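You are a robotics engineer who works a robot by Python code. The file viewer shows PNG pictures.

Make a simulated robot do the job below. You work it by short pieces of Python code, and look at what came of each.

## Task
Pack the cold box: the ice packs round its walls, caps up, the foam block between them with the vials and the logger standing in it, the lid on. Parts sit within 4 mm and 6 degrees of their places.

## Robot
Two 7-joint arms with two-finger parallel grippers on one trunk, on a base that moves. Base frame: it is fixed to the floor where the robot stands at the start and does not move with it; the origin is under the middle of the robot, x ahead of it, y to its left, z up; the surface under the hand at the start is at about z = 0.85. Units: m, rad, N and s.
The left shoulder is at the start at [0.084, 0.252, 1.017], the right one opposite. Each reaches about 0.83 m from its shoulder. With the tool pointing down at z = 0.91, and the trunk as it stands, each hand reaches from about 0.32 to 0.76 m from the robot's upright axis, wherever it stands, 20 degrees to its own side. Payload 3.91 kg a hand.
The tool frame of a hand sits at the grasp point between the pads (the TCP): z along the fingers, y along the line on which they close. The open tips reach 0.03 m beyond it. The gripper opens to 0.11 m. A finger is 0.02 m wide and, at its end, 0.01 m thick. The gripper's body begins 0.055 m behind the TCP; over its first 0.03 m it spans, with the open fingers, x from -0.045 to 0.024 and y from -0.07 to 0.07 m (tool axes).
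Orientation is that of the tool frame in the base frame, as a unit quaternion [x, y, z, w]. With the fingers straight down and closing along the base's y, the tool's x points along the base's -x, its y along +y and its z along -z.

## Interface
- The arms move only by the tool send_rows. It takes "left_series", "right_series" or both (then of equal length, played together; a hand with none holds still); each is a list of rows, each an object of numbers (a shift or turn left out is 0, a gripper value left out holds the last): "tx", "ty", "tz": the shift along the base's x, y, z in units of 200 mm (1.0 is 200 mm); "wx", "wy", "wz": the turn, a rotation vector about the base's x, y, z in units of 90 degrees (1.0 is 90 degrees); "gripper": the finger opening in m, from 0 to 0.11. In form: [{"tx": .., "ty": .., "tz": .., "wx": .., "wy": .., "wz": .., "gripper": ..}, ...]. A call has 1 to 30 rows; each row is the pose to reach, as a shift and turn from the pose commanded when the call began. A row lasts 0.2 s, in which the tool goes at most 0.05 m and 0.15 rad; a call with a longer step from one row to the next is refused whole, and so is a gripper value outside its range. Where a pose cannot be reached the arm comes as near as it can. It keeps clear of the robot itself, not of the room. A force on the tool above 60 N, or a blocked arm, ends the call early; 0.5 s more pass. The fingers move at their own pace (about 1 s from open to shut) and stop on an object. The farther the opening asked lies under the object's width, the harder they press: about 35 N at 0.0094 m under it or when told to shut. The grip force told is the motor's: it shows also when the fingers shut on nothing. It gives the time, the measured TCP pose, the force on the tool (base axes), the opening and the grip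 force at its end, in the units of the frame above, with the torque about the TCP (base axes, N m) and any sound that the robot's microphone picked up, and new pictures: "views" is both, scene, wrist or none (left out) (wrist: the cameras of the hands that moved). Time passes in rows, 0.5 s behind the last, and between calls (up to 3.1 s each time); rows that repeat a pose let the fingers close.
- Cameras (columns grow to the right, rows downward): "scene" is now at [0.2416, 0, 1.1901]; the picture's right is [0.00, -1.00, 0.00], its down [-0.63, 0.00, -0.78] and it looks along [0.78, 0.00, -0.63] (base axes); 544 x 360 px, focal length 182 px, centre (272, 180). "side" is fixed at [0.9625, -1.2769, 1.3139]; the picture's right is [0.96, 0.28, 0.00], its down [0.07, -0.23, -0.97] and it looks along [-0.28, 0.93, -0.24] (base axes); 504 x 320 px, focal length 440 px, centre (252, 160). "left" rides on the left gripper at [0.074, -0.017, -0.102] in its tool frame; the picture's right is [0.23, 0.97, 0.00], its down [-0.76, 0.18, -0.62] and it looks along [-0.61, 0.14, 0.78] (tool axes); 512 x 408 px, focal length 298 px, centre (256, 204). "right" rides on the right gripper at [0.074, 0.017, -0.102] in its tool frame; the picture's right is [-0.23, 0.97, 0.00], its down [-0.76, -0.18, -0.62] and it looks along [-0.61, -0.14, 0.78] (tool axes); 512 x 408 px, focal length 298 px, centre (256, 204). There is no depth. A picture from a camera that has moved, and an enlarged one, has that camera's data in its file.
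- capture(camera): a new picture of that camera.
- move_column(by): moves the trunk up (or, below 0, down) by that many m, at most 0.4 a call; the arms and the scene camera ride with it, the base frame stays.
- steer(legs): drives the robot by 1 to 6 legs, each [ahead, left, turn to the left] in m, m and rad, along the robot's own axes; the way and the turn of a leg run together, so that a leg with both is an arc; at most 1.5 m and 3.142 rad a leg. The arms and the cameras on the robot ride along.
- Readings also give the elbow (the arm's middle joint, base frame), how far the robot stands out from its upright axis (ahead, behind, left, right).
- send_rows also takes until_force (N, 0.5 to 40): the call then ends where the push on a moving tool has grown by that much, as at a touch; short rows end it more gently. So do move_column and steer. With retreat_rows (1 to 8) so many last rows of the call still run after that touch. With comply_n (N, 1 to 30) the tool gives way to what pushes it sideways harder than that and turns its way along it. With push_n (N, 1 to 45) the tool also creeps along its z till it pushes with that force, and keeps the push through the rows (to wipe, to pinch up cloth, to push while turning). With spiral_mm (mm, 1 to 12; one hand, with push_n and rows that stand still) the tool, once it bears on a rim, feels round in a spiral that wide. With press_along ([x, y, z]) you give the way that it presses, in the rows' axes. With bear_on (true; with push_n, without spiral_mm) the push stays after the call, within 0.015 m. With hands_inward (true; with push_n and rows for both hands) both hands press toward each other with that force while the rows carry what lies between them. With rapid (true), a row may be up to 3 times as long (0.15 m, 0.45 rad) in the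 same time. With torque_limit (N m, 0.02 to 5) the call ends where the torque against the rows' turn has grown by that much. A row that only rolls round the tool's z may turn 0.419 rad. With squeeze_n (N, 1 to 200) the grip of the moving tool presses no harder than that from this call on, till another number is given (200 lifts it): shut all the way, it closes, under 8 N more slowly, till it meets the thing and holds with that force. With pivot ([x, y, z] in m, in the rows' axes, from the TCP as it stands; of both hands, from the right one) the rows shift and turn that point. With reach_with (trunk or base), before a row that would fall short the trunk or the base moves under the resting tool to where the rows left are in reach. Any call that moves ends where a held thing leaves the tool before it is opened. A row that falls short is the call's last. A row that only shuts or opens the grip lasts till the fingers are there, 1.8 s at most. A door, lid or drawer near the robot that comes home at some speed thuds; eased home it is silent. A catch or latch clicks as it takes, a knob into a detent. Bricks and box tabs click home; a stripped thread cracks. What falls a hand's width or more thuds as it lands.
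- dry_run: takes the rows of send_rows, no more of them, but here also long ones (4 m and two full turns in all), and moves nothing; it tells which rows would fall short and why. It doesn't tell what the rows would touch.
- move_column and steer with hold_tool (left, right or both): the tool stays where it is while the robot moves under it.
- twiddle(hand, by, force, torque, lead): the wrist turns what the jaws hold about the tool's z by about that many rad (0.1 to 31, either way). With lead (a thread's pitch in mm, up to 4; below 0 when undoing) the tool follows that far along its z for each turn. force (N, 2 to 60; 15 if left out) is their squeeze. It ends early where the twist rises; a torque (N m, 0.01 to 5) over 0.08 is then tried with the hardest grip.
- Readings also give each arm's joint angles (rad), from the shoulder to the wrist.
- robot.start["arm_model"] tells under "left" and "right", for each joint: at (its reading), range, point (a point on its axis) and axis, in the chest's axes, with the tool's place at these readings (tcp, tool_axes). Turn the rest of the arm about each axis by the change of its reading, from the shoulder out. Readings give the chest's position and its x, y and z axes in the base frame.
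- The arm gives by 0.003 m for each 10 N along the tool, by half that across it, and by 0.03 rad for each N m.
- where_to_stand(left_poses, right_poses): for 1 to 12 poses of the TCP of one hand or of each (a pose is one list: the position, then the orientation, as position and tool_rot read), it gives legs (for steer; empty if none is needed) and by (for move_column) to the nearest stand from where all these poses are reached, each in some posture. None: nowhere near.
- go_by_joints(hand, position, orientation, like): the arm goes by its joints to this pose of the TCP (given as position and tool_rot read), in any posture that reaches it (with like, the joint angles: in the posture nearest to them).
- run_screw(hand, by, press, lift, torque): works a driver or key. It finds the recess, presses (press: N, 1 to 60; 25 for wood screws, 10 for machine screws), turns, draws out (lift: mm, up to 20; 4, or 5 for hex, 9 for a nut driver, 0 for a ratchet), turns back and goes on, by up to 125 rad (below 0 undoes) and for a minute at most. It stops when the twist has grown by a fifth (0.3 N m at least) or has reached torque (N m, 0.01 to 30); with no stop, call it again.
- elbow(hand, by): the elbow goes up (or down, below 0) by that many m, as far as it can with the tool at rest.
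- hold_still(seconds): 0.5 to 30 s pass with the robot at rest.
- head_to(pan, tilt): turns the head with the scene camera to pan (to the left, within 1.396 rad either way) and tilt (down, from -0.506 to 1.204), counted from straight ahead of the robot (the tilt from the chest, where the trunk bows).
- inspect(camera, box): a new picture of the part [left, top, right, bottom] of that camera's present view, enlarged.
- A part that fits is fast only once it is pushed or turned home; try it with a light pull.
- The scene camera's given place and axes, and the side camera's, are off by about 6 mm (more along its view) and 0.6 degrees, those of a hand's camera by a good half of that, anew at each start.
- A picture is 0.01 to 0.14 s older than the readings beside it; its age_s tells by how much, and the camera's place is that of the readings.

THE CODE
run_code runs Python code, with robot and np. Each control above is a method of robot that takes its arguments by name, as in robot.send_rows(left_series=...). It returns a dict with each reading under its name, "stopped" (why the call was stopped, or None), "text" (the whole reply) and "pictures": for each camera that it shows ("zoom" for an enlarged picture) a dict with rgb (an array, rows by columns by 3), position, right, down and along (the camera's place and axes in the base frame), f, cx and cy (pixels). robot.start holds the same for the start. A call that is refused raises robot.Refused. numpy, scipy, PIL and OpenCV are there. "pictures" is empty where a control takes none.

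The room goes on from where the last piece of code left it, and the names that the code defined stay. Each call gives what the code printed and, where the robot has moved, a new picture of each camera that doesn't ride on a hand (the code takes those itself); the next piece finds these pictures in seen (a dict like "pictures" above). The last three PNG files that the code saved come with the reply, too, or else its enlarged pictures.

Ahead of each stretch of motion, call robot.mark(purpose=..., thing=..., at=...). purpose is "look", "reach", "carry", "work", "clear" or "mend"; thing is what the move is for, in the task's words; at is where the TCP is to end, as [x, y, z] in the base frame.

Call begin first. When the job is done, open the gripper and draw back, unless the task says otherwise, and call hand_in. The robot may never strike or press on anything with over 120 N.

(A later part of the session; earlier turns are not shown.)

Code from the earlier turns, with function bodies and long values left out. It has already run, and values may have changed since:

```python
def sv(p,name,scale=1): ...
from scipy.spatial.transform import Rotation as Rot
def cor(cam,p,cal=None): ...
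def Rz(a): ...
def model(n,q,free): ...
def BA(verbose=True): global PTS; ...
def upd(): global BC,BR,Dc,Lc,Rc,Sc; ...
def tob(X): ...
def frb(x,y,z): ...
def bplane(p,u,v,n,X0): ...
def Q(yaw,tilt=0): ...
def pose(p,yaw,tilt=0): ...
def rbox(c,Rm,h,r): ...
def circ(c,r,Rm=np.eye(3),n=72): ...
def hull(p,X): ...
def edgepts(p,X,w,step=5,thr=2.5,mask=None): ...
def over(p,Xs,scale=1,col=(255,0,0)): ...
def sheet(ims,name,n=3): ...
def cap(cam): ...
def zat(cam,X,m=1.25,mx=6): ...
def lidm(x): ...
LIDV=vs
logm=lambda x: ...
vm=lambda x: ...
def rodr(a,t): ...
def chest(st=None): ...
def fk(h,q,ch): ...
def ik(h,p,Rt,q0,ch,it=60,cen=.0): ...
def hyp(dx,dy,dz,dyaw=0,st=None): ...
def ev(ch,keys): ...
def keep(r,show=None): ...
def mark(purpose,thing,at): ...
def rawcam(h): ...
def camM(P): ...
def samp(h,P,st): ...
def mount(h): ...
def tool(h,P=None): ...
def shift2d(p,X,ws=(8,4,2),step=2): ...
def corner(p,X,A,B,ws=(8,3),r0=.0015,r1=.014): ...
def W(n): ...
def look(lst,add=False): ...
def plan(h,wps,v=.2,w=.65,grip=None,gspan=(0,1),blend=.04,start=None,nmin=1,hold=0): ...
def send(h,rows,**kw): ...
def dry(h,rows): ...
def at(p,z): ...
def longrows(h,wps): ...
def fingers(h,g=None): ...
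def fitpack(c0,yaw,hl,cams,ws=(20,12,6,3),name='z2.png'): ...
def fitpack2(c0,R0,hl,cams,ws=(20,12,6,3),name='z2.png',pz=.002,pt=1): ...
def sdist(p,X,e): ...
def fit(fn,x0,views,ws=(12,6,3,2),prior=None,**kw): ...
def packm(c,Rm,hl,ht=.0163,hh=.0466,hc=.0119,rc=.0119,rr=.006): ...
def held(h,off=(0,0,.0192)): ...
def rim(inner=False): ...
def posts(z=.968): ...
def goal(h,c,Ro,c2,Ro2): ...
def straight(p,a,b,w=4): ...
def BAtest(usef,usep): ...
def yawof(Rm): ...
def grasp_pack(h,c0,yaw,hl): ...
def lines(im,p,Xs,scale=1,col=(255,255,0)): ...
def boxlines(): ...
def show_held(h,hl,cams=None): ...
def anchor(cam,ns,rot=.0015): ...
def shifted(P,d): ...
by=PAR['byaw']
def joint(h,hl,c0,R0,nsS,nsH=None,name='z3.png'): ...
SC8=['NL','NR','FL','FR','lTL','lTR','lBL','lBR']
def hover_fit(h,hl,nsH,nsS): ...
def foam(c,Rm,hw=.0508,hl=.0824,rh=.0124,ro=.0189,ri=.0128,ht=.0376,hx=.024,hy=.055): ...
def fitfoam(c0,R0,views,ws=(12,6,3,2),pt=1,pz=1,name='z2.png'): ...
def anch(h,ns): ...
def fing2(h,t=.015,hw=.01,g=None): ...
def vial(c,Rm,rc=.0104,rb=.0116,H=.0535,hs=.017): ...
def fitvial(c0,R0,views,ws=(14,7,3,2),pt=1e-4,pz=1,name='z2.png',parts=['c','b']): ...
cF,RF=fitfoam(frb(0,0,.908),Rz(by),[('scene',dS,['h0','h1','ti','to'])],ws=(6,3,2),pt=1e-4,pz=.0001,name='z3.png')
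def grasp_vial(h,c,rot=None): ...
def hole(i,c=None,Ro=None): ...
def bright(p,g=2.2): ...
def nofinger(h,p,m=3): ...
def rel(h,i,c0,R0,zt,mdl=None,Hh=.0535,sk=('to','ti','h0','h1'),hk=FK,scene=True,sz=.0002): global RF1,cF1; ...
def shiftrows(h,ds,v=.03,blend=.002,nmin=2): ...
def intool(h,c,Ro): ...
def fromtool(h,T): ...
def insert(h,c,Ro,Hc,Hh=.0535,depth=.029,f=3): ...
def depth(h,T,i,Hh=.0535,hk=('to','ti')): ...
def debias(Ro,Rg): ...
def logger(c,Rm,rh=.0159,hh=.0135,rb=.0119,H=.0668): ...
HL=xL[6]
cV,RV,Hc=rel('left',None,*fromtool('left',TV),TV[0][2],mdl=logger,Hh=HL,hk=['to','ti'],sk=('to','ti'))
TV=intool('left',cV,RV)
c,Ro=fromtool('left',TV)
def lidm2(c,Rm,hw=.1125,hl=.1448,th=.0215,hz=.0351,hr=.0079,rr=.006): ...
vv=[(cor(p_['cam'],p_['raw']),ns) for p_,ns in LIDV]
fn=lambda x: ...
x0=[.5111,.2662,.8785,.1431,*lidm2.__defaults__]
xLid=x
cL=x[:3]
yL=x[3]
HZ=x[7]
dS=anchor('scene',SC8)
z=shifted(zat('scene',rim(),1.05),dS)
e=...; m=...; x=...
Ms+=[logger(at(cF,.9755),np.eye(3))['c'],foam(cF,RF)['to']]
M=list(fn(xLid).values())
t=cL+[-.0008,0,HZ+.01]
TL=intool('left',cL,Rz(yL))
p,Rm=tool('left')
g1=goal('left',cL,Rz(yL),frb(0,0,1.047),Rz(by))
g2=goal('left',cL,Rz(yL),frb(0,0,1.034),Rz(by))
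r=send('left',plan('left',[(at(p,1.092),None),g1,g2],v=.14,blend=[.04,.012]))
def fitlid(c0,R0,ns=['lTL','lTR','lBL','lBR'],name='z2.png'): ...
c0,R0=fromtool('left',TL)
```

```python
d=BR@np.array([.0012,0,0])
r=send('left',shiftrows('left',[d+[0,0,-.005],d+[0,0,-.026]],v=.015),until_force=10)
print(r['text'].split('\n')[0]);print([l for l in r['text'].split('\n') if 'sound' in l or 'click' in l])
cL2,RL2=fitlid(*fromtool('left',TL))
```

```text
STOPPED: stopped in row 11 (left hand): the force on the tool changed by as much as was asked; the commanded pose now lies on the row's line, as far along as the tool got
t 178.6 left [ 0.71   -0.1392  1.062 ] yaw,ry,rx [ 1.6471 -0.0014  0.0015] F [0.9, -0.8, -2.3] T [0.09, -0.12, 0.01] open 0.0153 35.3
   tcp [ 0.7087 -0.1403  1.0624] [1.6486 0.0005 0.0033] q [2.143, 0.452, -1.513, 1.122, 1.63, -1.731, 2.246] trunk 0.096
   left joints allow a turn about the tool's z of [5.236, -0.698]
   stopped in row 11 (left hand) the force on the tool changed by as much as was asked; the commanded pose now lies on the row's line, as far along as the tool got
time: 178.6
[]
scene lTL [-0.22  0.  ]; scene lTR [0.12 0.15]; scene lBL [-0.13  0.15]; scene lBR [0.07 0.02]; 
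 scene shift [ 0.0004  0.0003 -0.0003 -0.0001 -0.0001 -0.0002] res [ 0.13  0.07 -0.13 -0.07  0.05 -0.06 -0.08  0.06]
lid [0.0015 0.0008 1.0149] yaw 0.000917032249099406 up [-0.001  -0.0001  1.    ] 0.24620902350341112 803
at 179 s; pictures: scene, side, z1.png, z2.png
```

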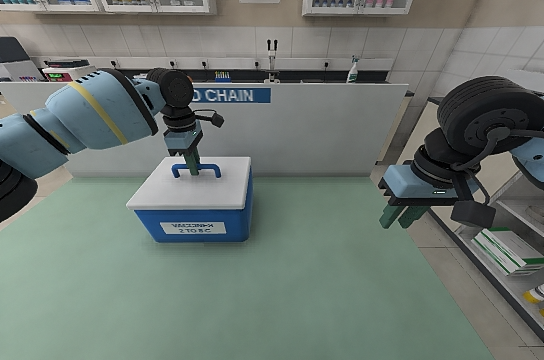

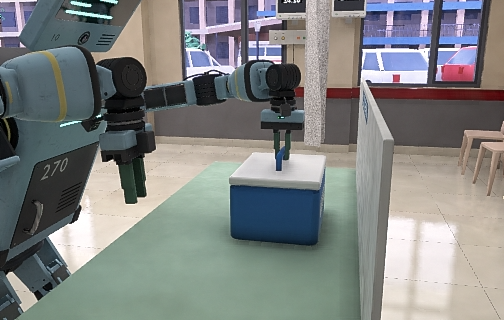

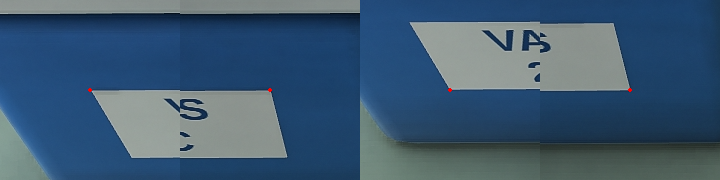

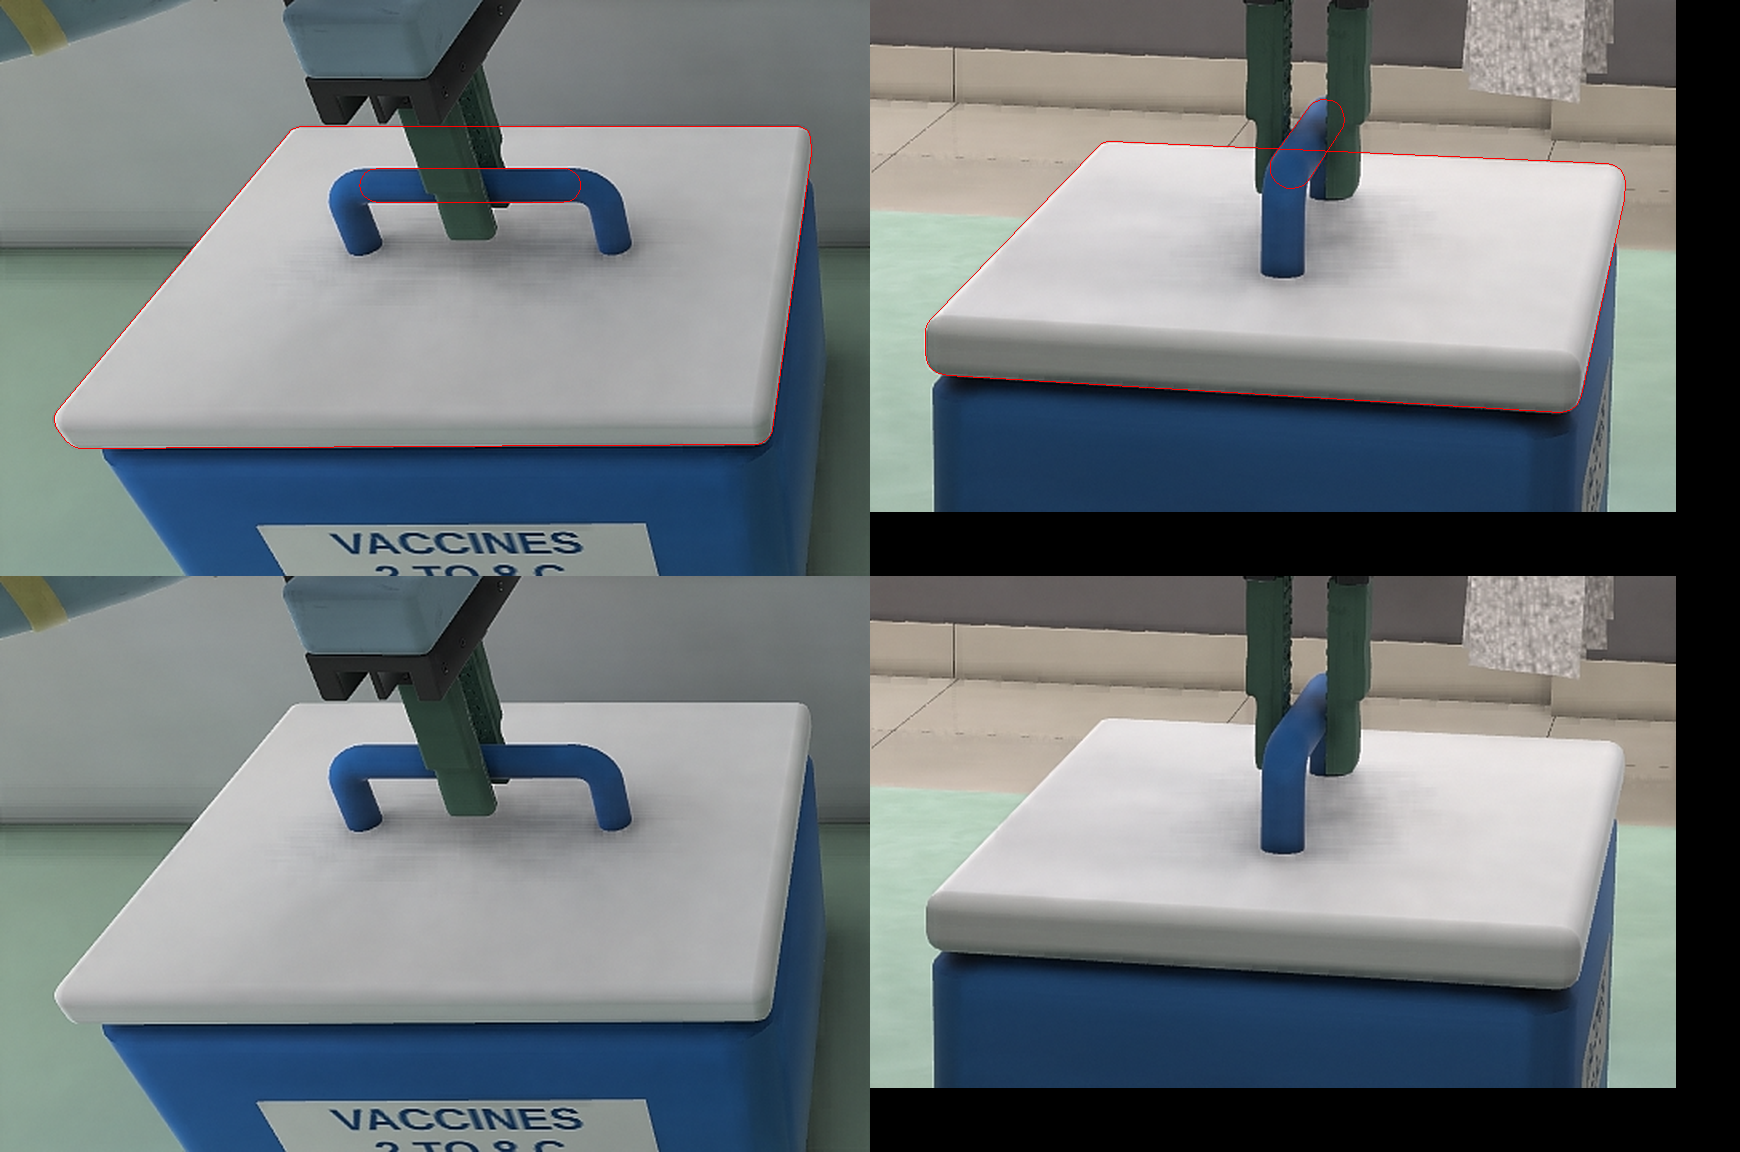

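```python
mark('work','lid',at(frb(0,0,0),1.061))
d=BR@np.array([-.001,-.0005,0])/.2
row={'tx':float(d[0]),'ty':float(d[1])}
r=send('left',[dict(row) for _ in range(6)],push_n=25);print(r['text'])
cL2,RL2=fitlid(cL2,RL2)
```

```text
t 179.9 left [ 0.7081 -0.1392  1.0618] yaw,ry,rx [ 1.6486 -0.0098  0.0018] F [4.3, 2.1, 21.4] T [0.14, 0.04, 0.0] open 0.0153 34.8
   tcp [ 0.7064 -0.1403  1.0616] [ 1.653  -0.0106  0.0018] q [2.138, 0.459, -1.508, 1.138, 1.623, -1.724, 2.257] trunk 0.096
   left_mean force [4.11, 2.33, 19.63]
   right_mean force [-0.14, -0.05, 0.01]
   left joints allow a turn about the tool's z of [5.236, -0.698]
time: 179.9
left_position: [0.7081, -0.1392, 1.0618]
left_tool_rot: [0.734, -0.679, 0.003, -0.004]
left_force: [4.3, 2.1, 21.4]
left_mean force: [4.11, 2.33, 19.63]
left_wrist_torque: [0.14, 0.04, 0.0]
left_opening: 0.0153
left_finger_force: 34.8
left_joint angles: [2.138, 0.459, -1.508, 1.138, 1.623, -1.724, 2.257]
left_elbow: [0.4392, 0.007, 1.1981]
right_position: [0.5399, -0.6043, 1.0816]
right_tool_rot: [-0.041, 0.998, 0.002, 0.039]
right_force: [0.3, -0.7, -0.2]
right_mean force: [-0.14, -0.05, 0.01]
right_wrist_torque: [-0.02, -0.06, -0.02]
right_opening: 0.0269
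right_finger_force: 0.2
right_joint angles: [2.461, 0.983, -1.733, 2.131, -1.311, 1.592, -2.009]
right_elbow: [0.3955, -0.8845, 1.2439]
left joints allow a turn about the tool's z of: [5.236, -0.698]
trunk travel left (down, up): [-0.419, 0.096]
robot x, y, heading: [0.1056, -0.3874, 0.079]
stands out: [0.677, 0.284, 0.442, 0.58]
chest position: [0.1443, -0.3893, 1.1656]
chest axes: [[0.9051, 0.0729, -0.419], [-0.0801, 0.9968, 0.0002], [0.4177, 0.0333, 0.908]]
head pan, tilt: [0.0, 0.681]
scene lTL [-0.19  0.  ]; scene lTR [0.09 0.02]; scene lBL [-0.19  0.  ]; scene lBR [0.08 0.04]; 
 scene shift [ 0.0003  0.0002 -0.0004 -0.0002 -0.0001 -0.0001] res [ 0.09  0.01 -0.12 -0.01  0.1   0.02 -0.1  -0.02]
lid [0.0001 0.0003 1.0148] yaw 0.001071219184332367 up [-0.001   0.0001  1.    ] 0.2465522770132864 818
at 180 s; pictures: scene, side, z1.png, z2.png
```

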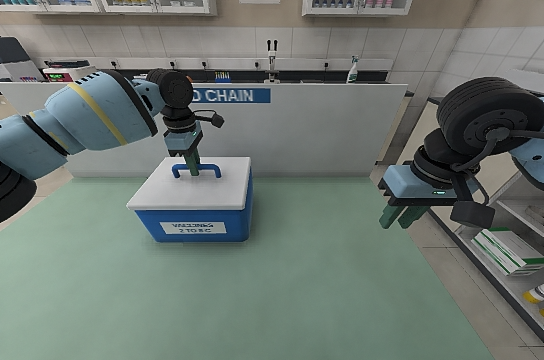

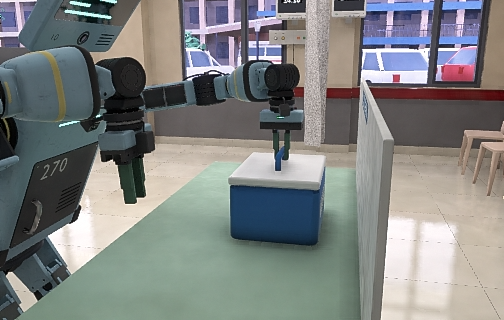

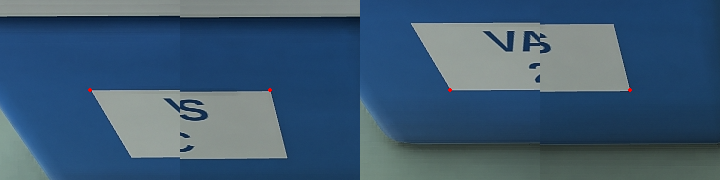

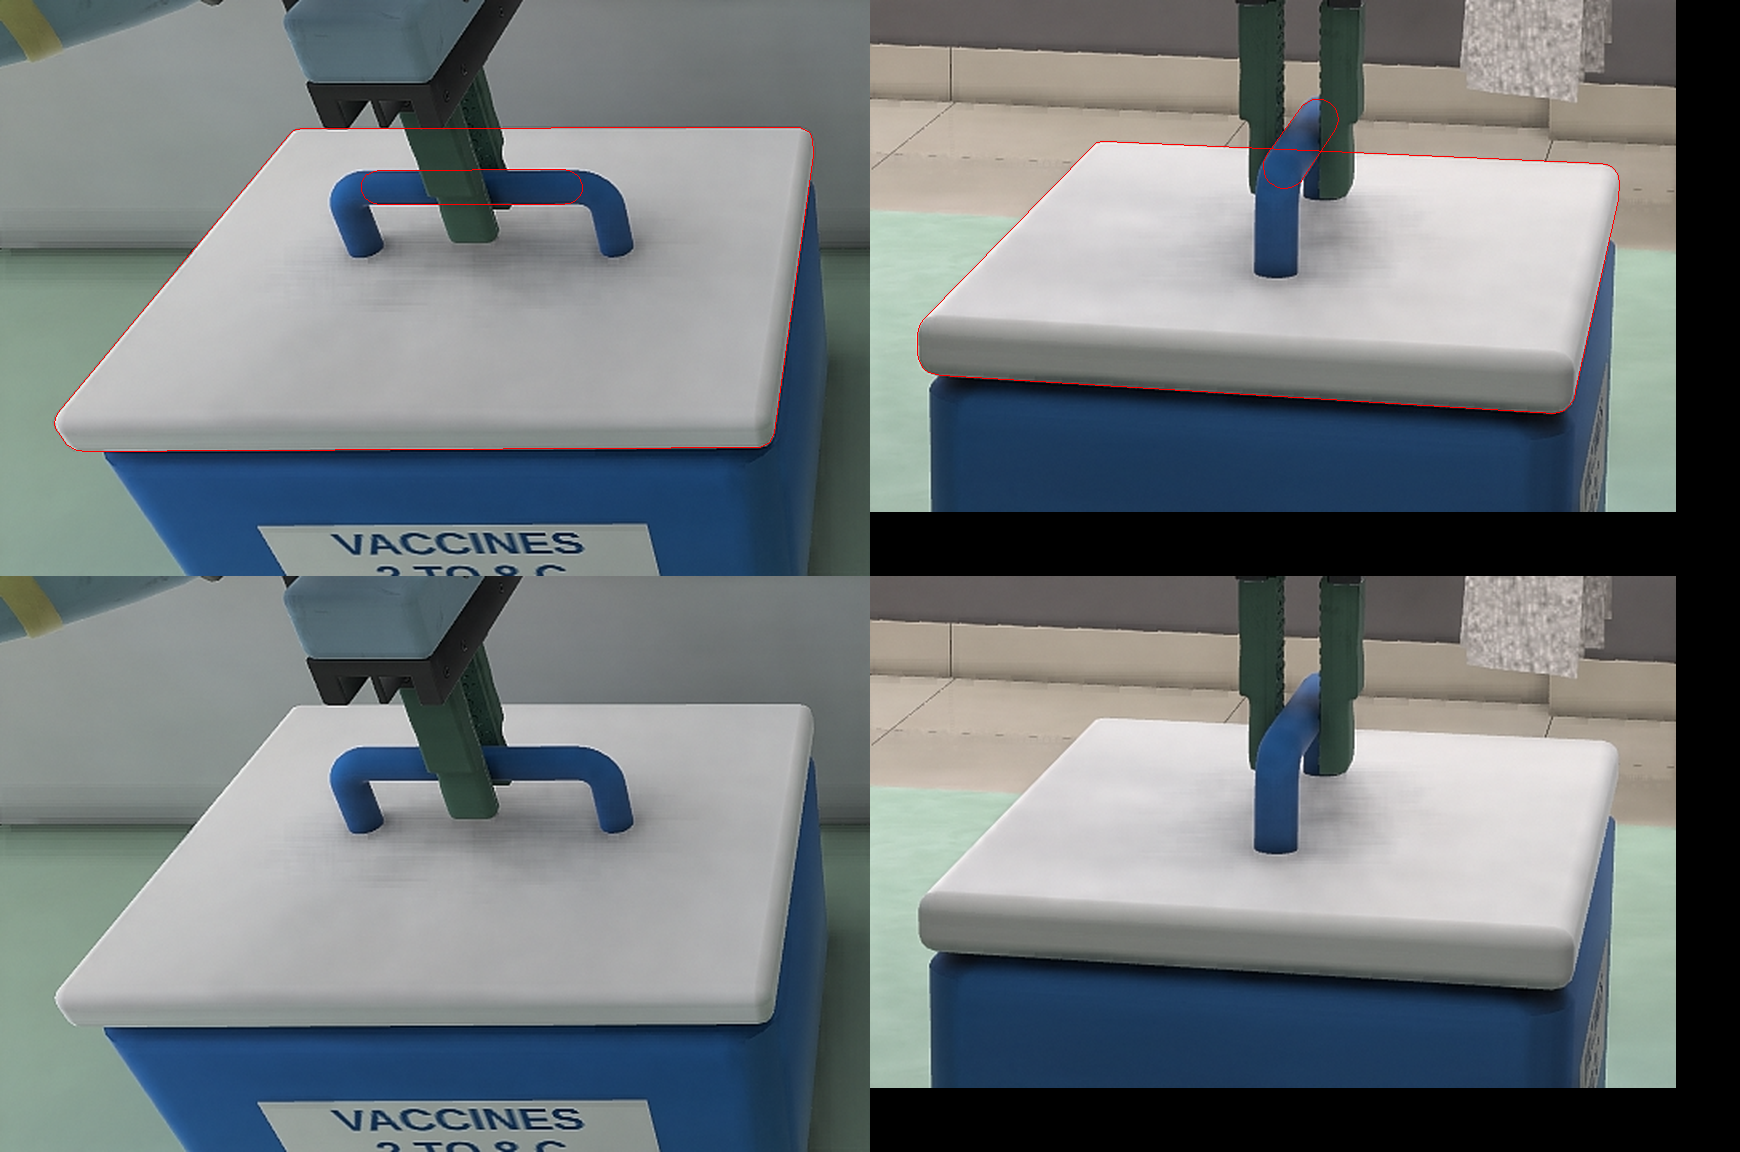

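```python
p,Rm=tool('left');end=np.array([.52,-.06,1.16])
mark('clear','lid',end)
r=send('left',[{'gripper':.06}])
r=send('left',plan('left',[(at(p,1.15),None),(end,None)],blend=.03))
cL2,RL2=fitlid(cL2,RL2)
```

```text
t 181.7 left [ 0.7087 -0.1389  1.0625] yaw,ry,rx [ 1.6486 -0.0113  0.0004] F [0.4, -0.3, -0.1] T [0.02, -0.01, -0.02] open 0.0595 0.1
   tcp [ 0.7083 -0.1406  1.0629] [ 1.6514 -0.0112  0.0021] q [2.138, 0.457, -1.504, 1.138, 1.62, -1.726, 2.255] trunk 0.096
   left_mean force [0.06, -0.34, -0.67]
   right_mean force [0.14, -0.24, -0.22]
   left joints allow a turn about the tool's z of [5.236, -0.698]
t 184.0 left [ 0.5186 -0.0594  1.1448] yaw,ry,rx [ 1.65   -0.0028  0.0001] F [0.1, 0.2, 0.2] T [-0.02, 0.03, 0.0] open 0.0595 0.0
   tcp [ 0.5171 -0.0592  1.1448] [ 1.6502 -0.0054  0.0022] q [2.396, 1.011, -1.513, 1.902, 1.902, -1.864, 2.515] trunk 0.096
   left joints allow a turn about the tool's z of [5.411, -0.524]
scene lTL [-0.17  0.  ]; scene lTR [0.14 0.15]; scene lBL [-0.09  0.13]; scene lBR [0.09 0.02]; 
 scene shift [ 0.0003  0.0003 -0.0003 -0.0001 -0.0001 -0.0001] res [ 0.12  0.07 -0.13 -0.08  0.05 -0.05 -0.07  0.06]
lid [0.0014 0.0005 1.0148] yaw 0.0006197244217862052 up [0.     0.0001 1.    ] 0.2465333569097652 865
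at 184 s; pictures: scene, side, z1.png, z2.png
```

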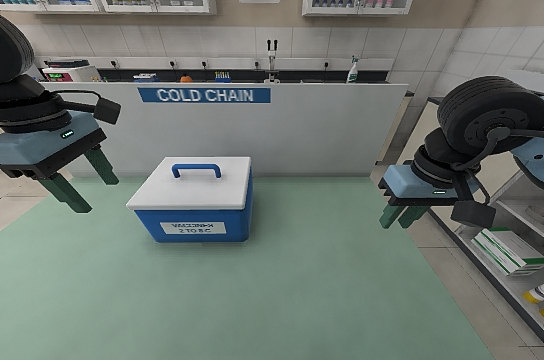

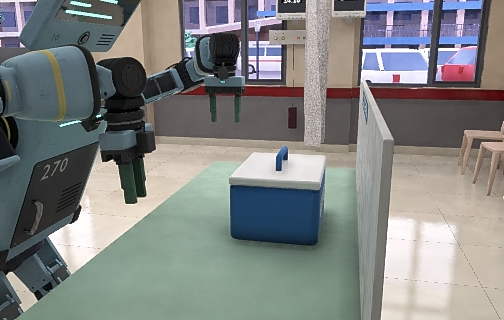

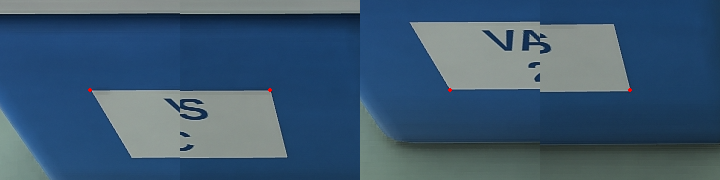

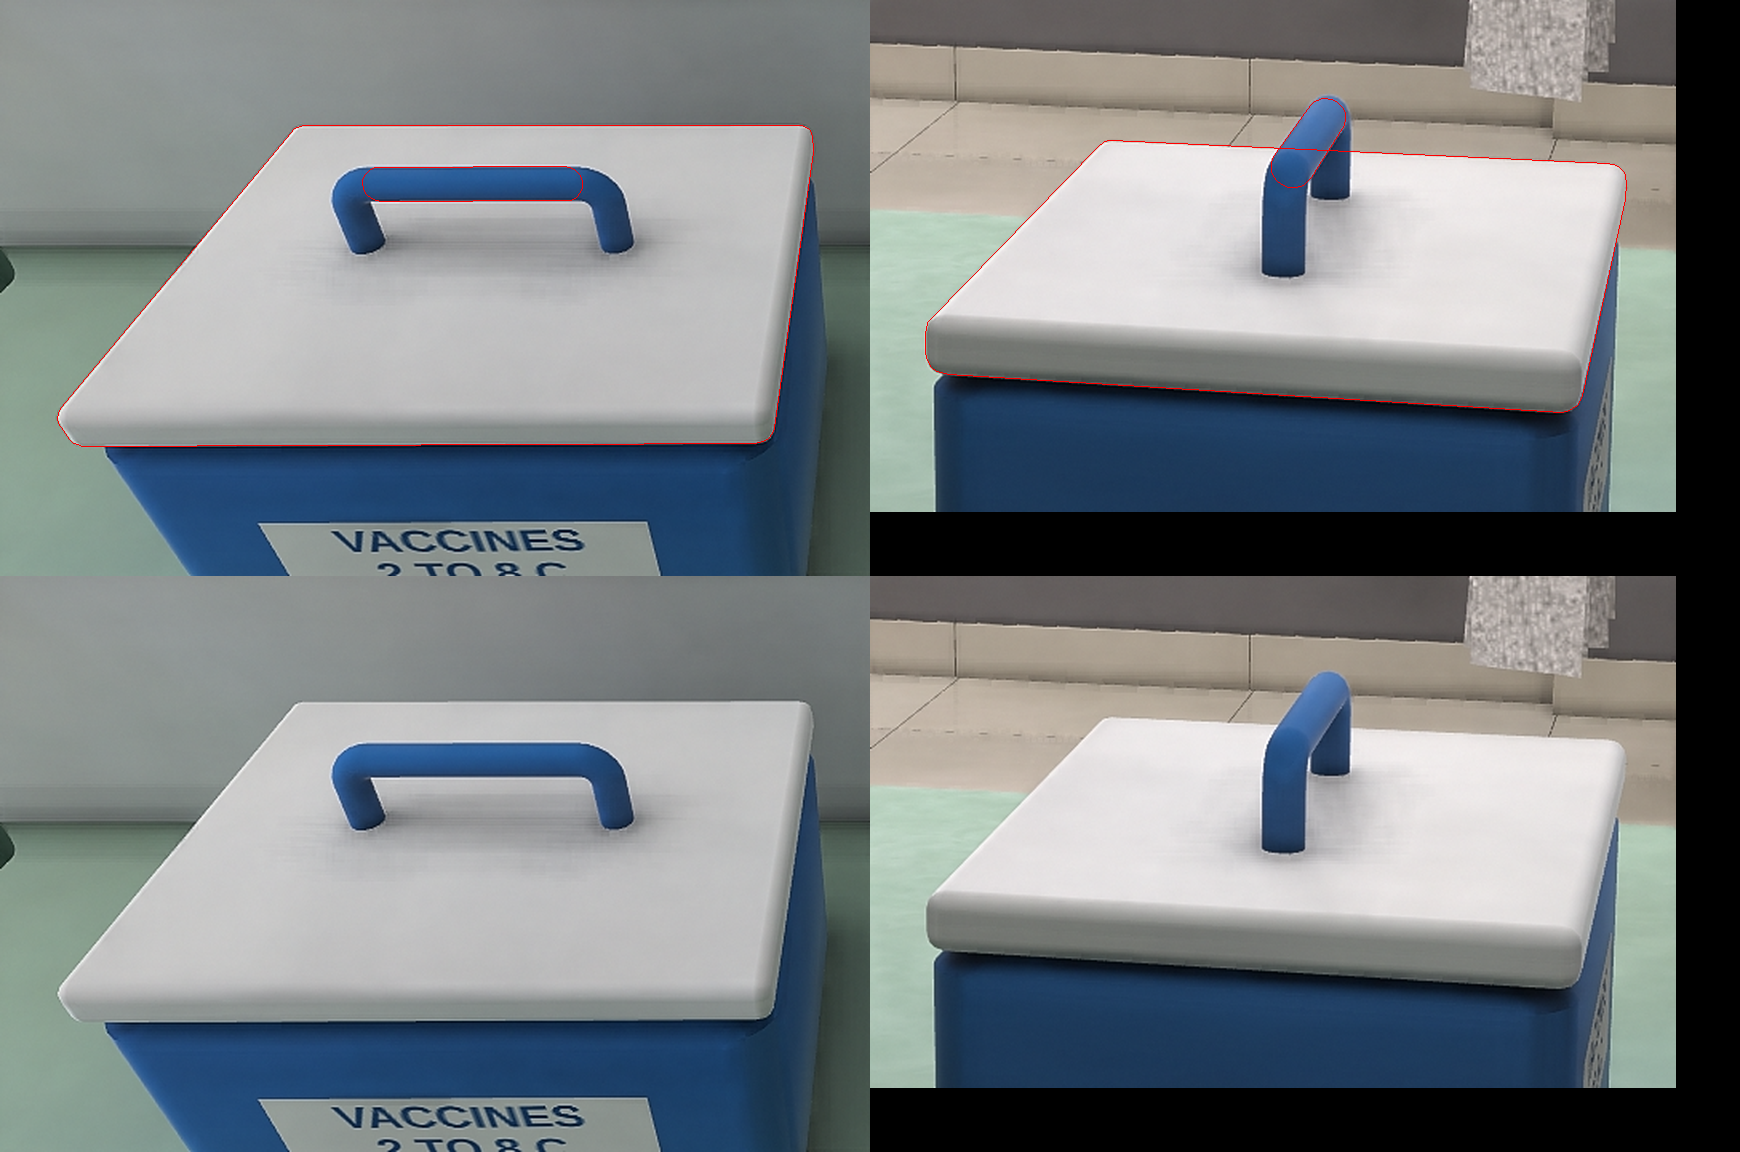

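Request:
hand_in()

```text
Handed in.
```

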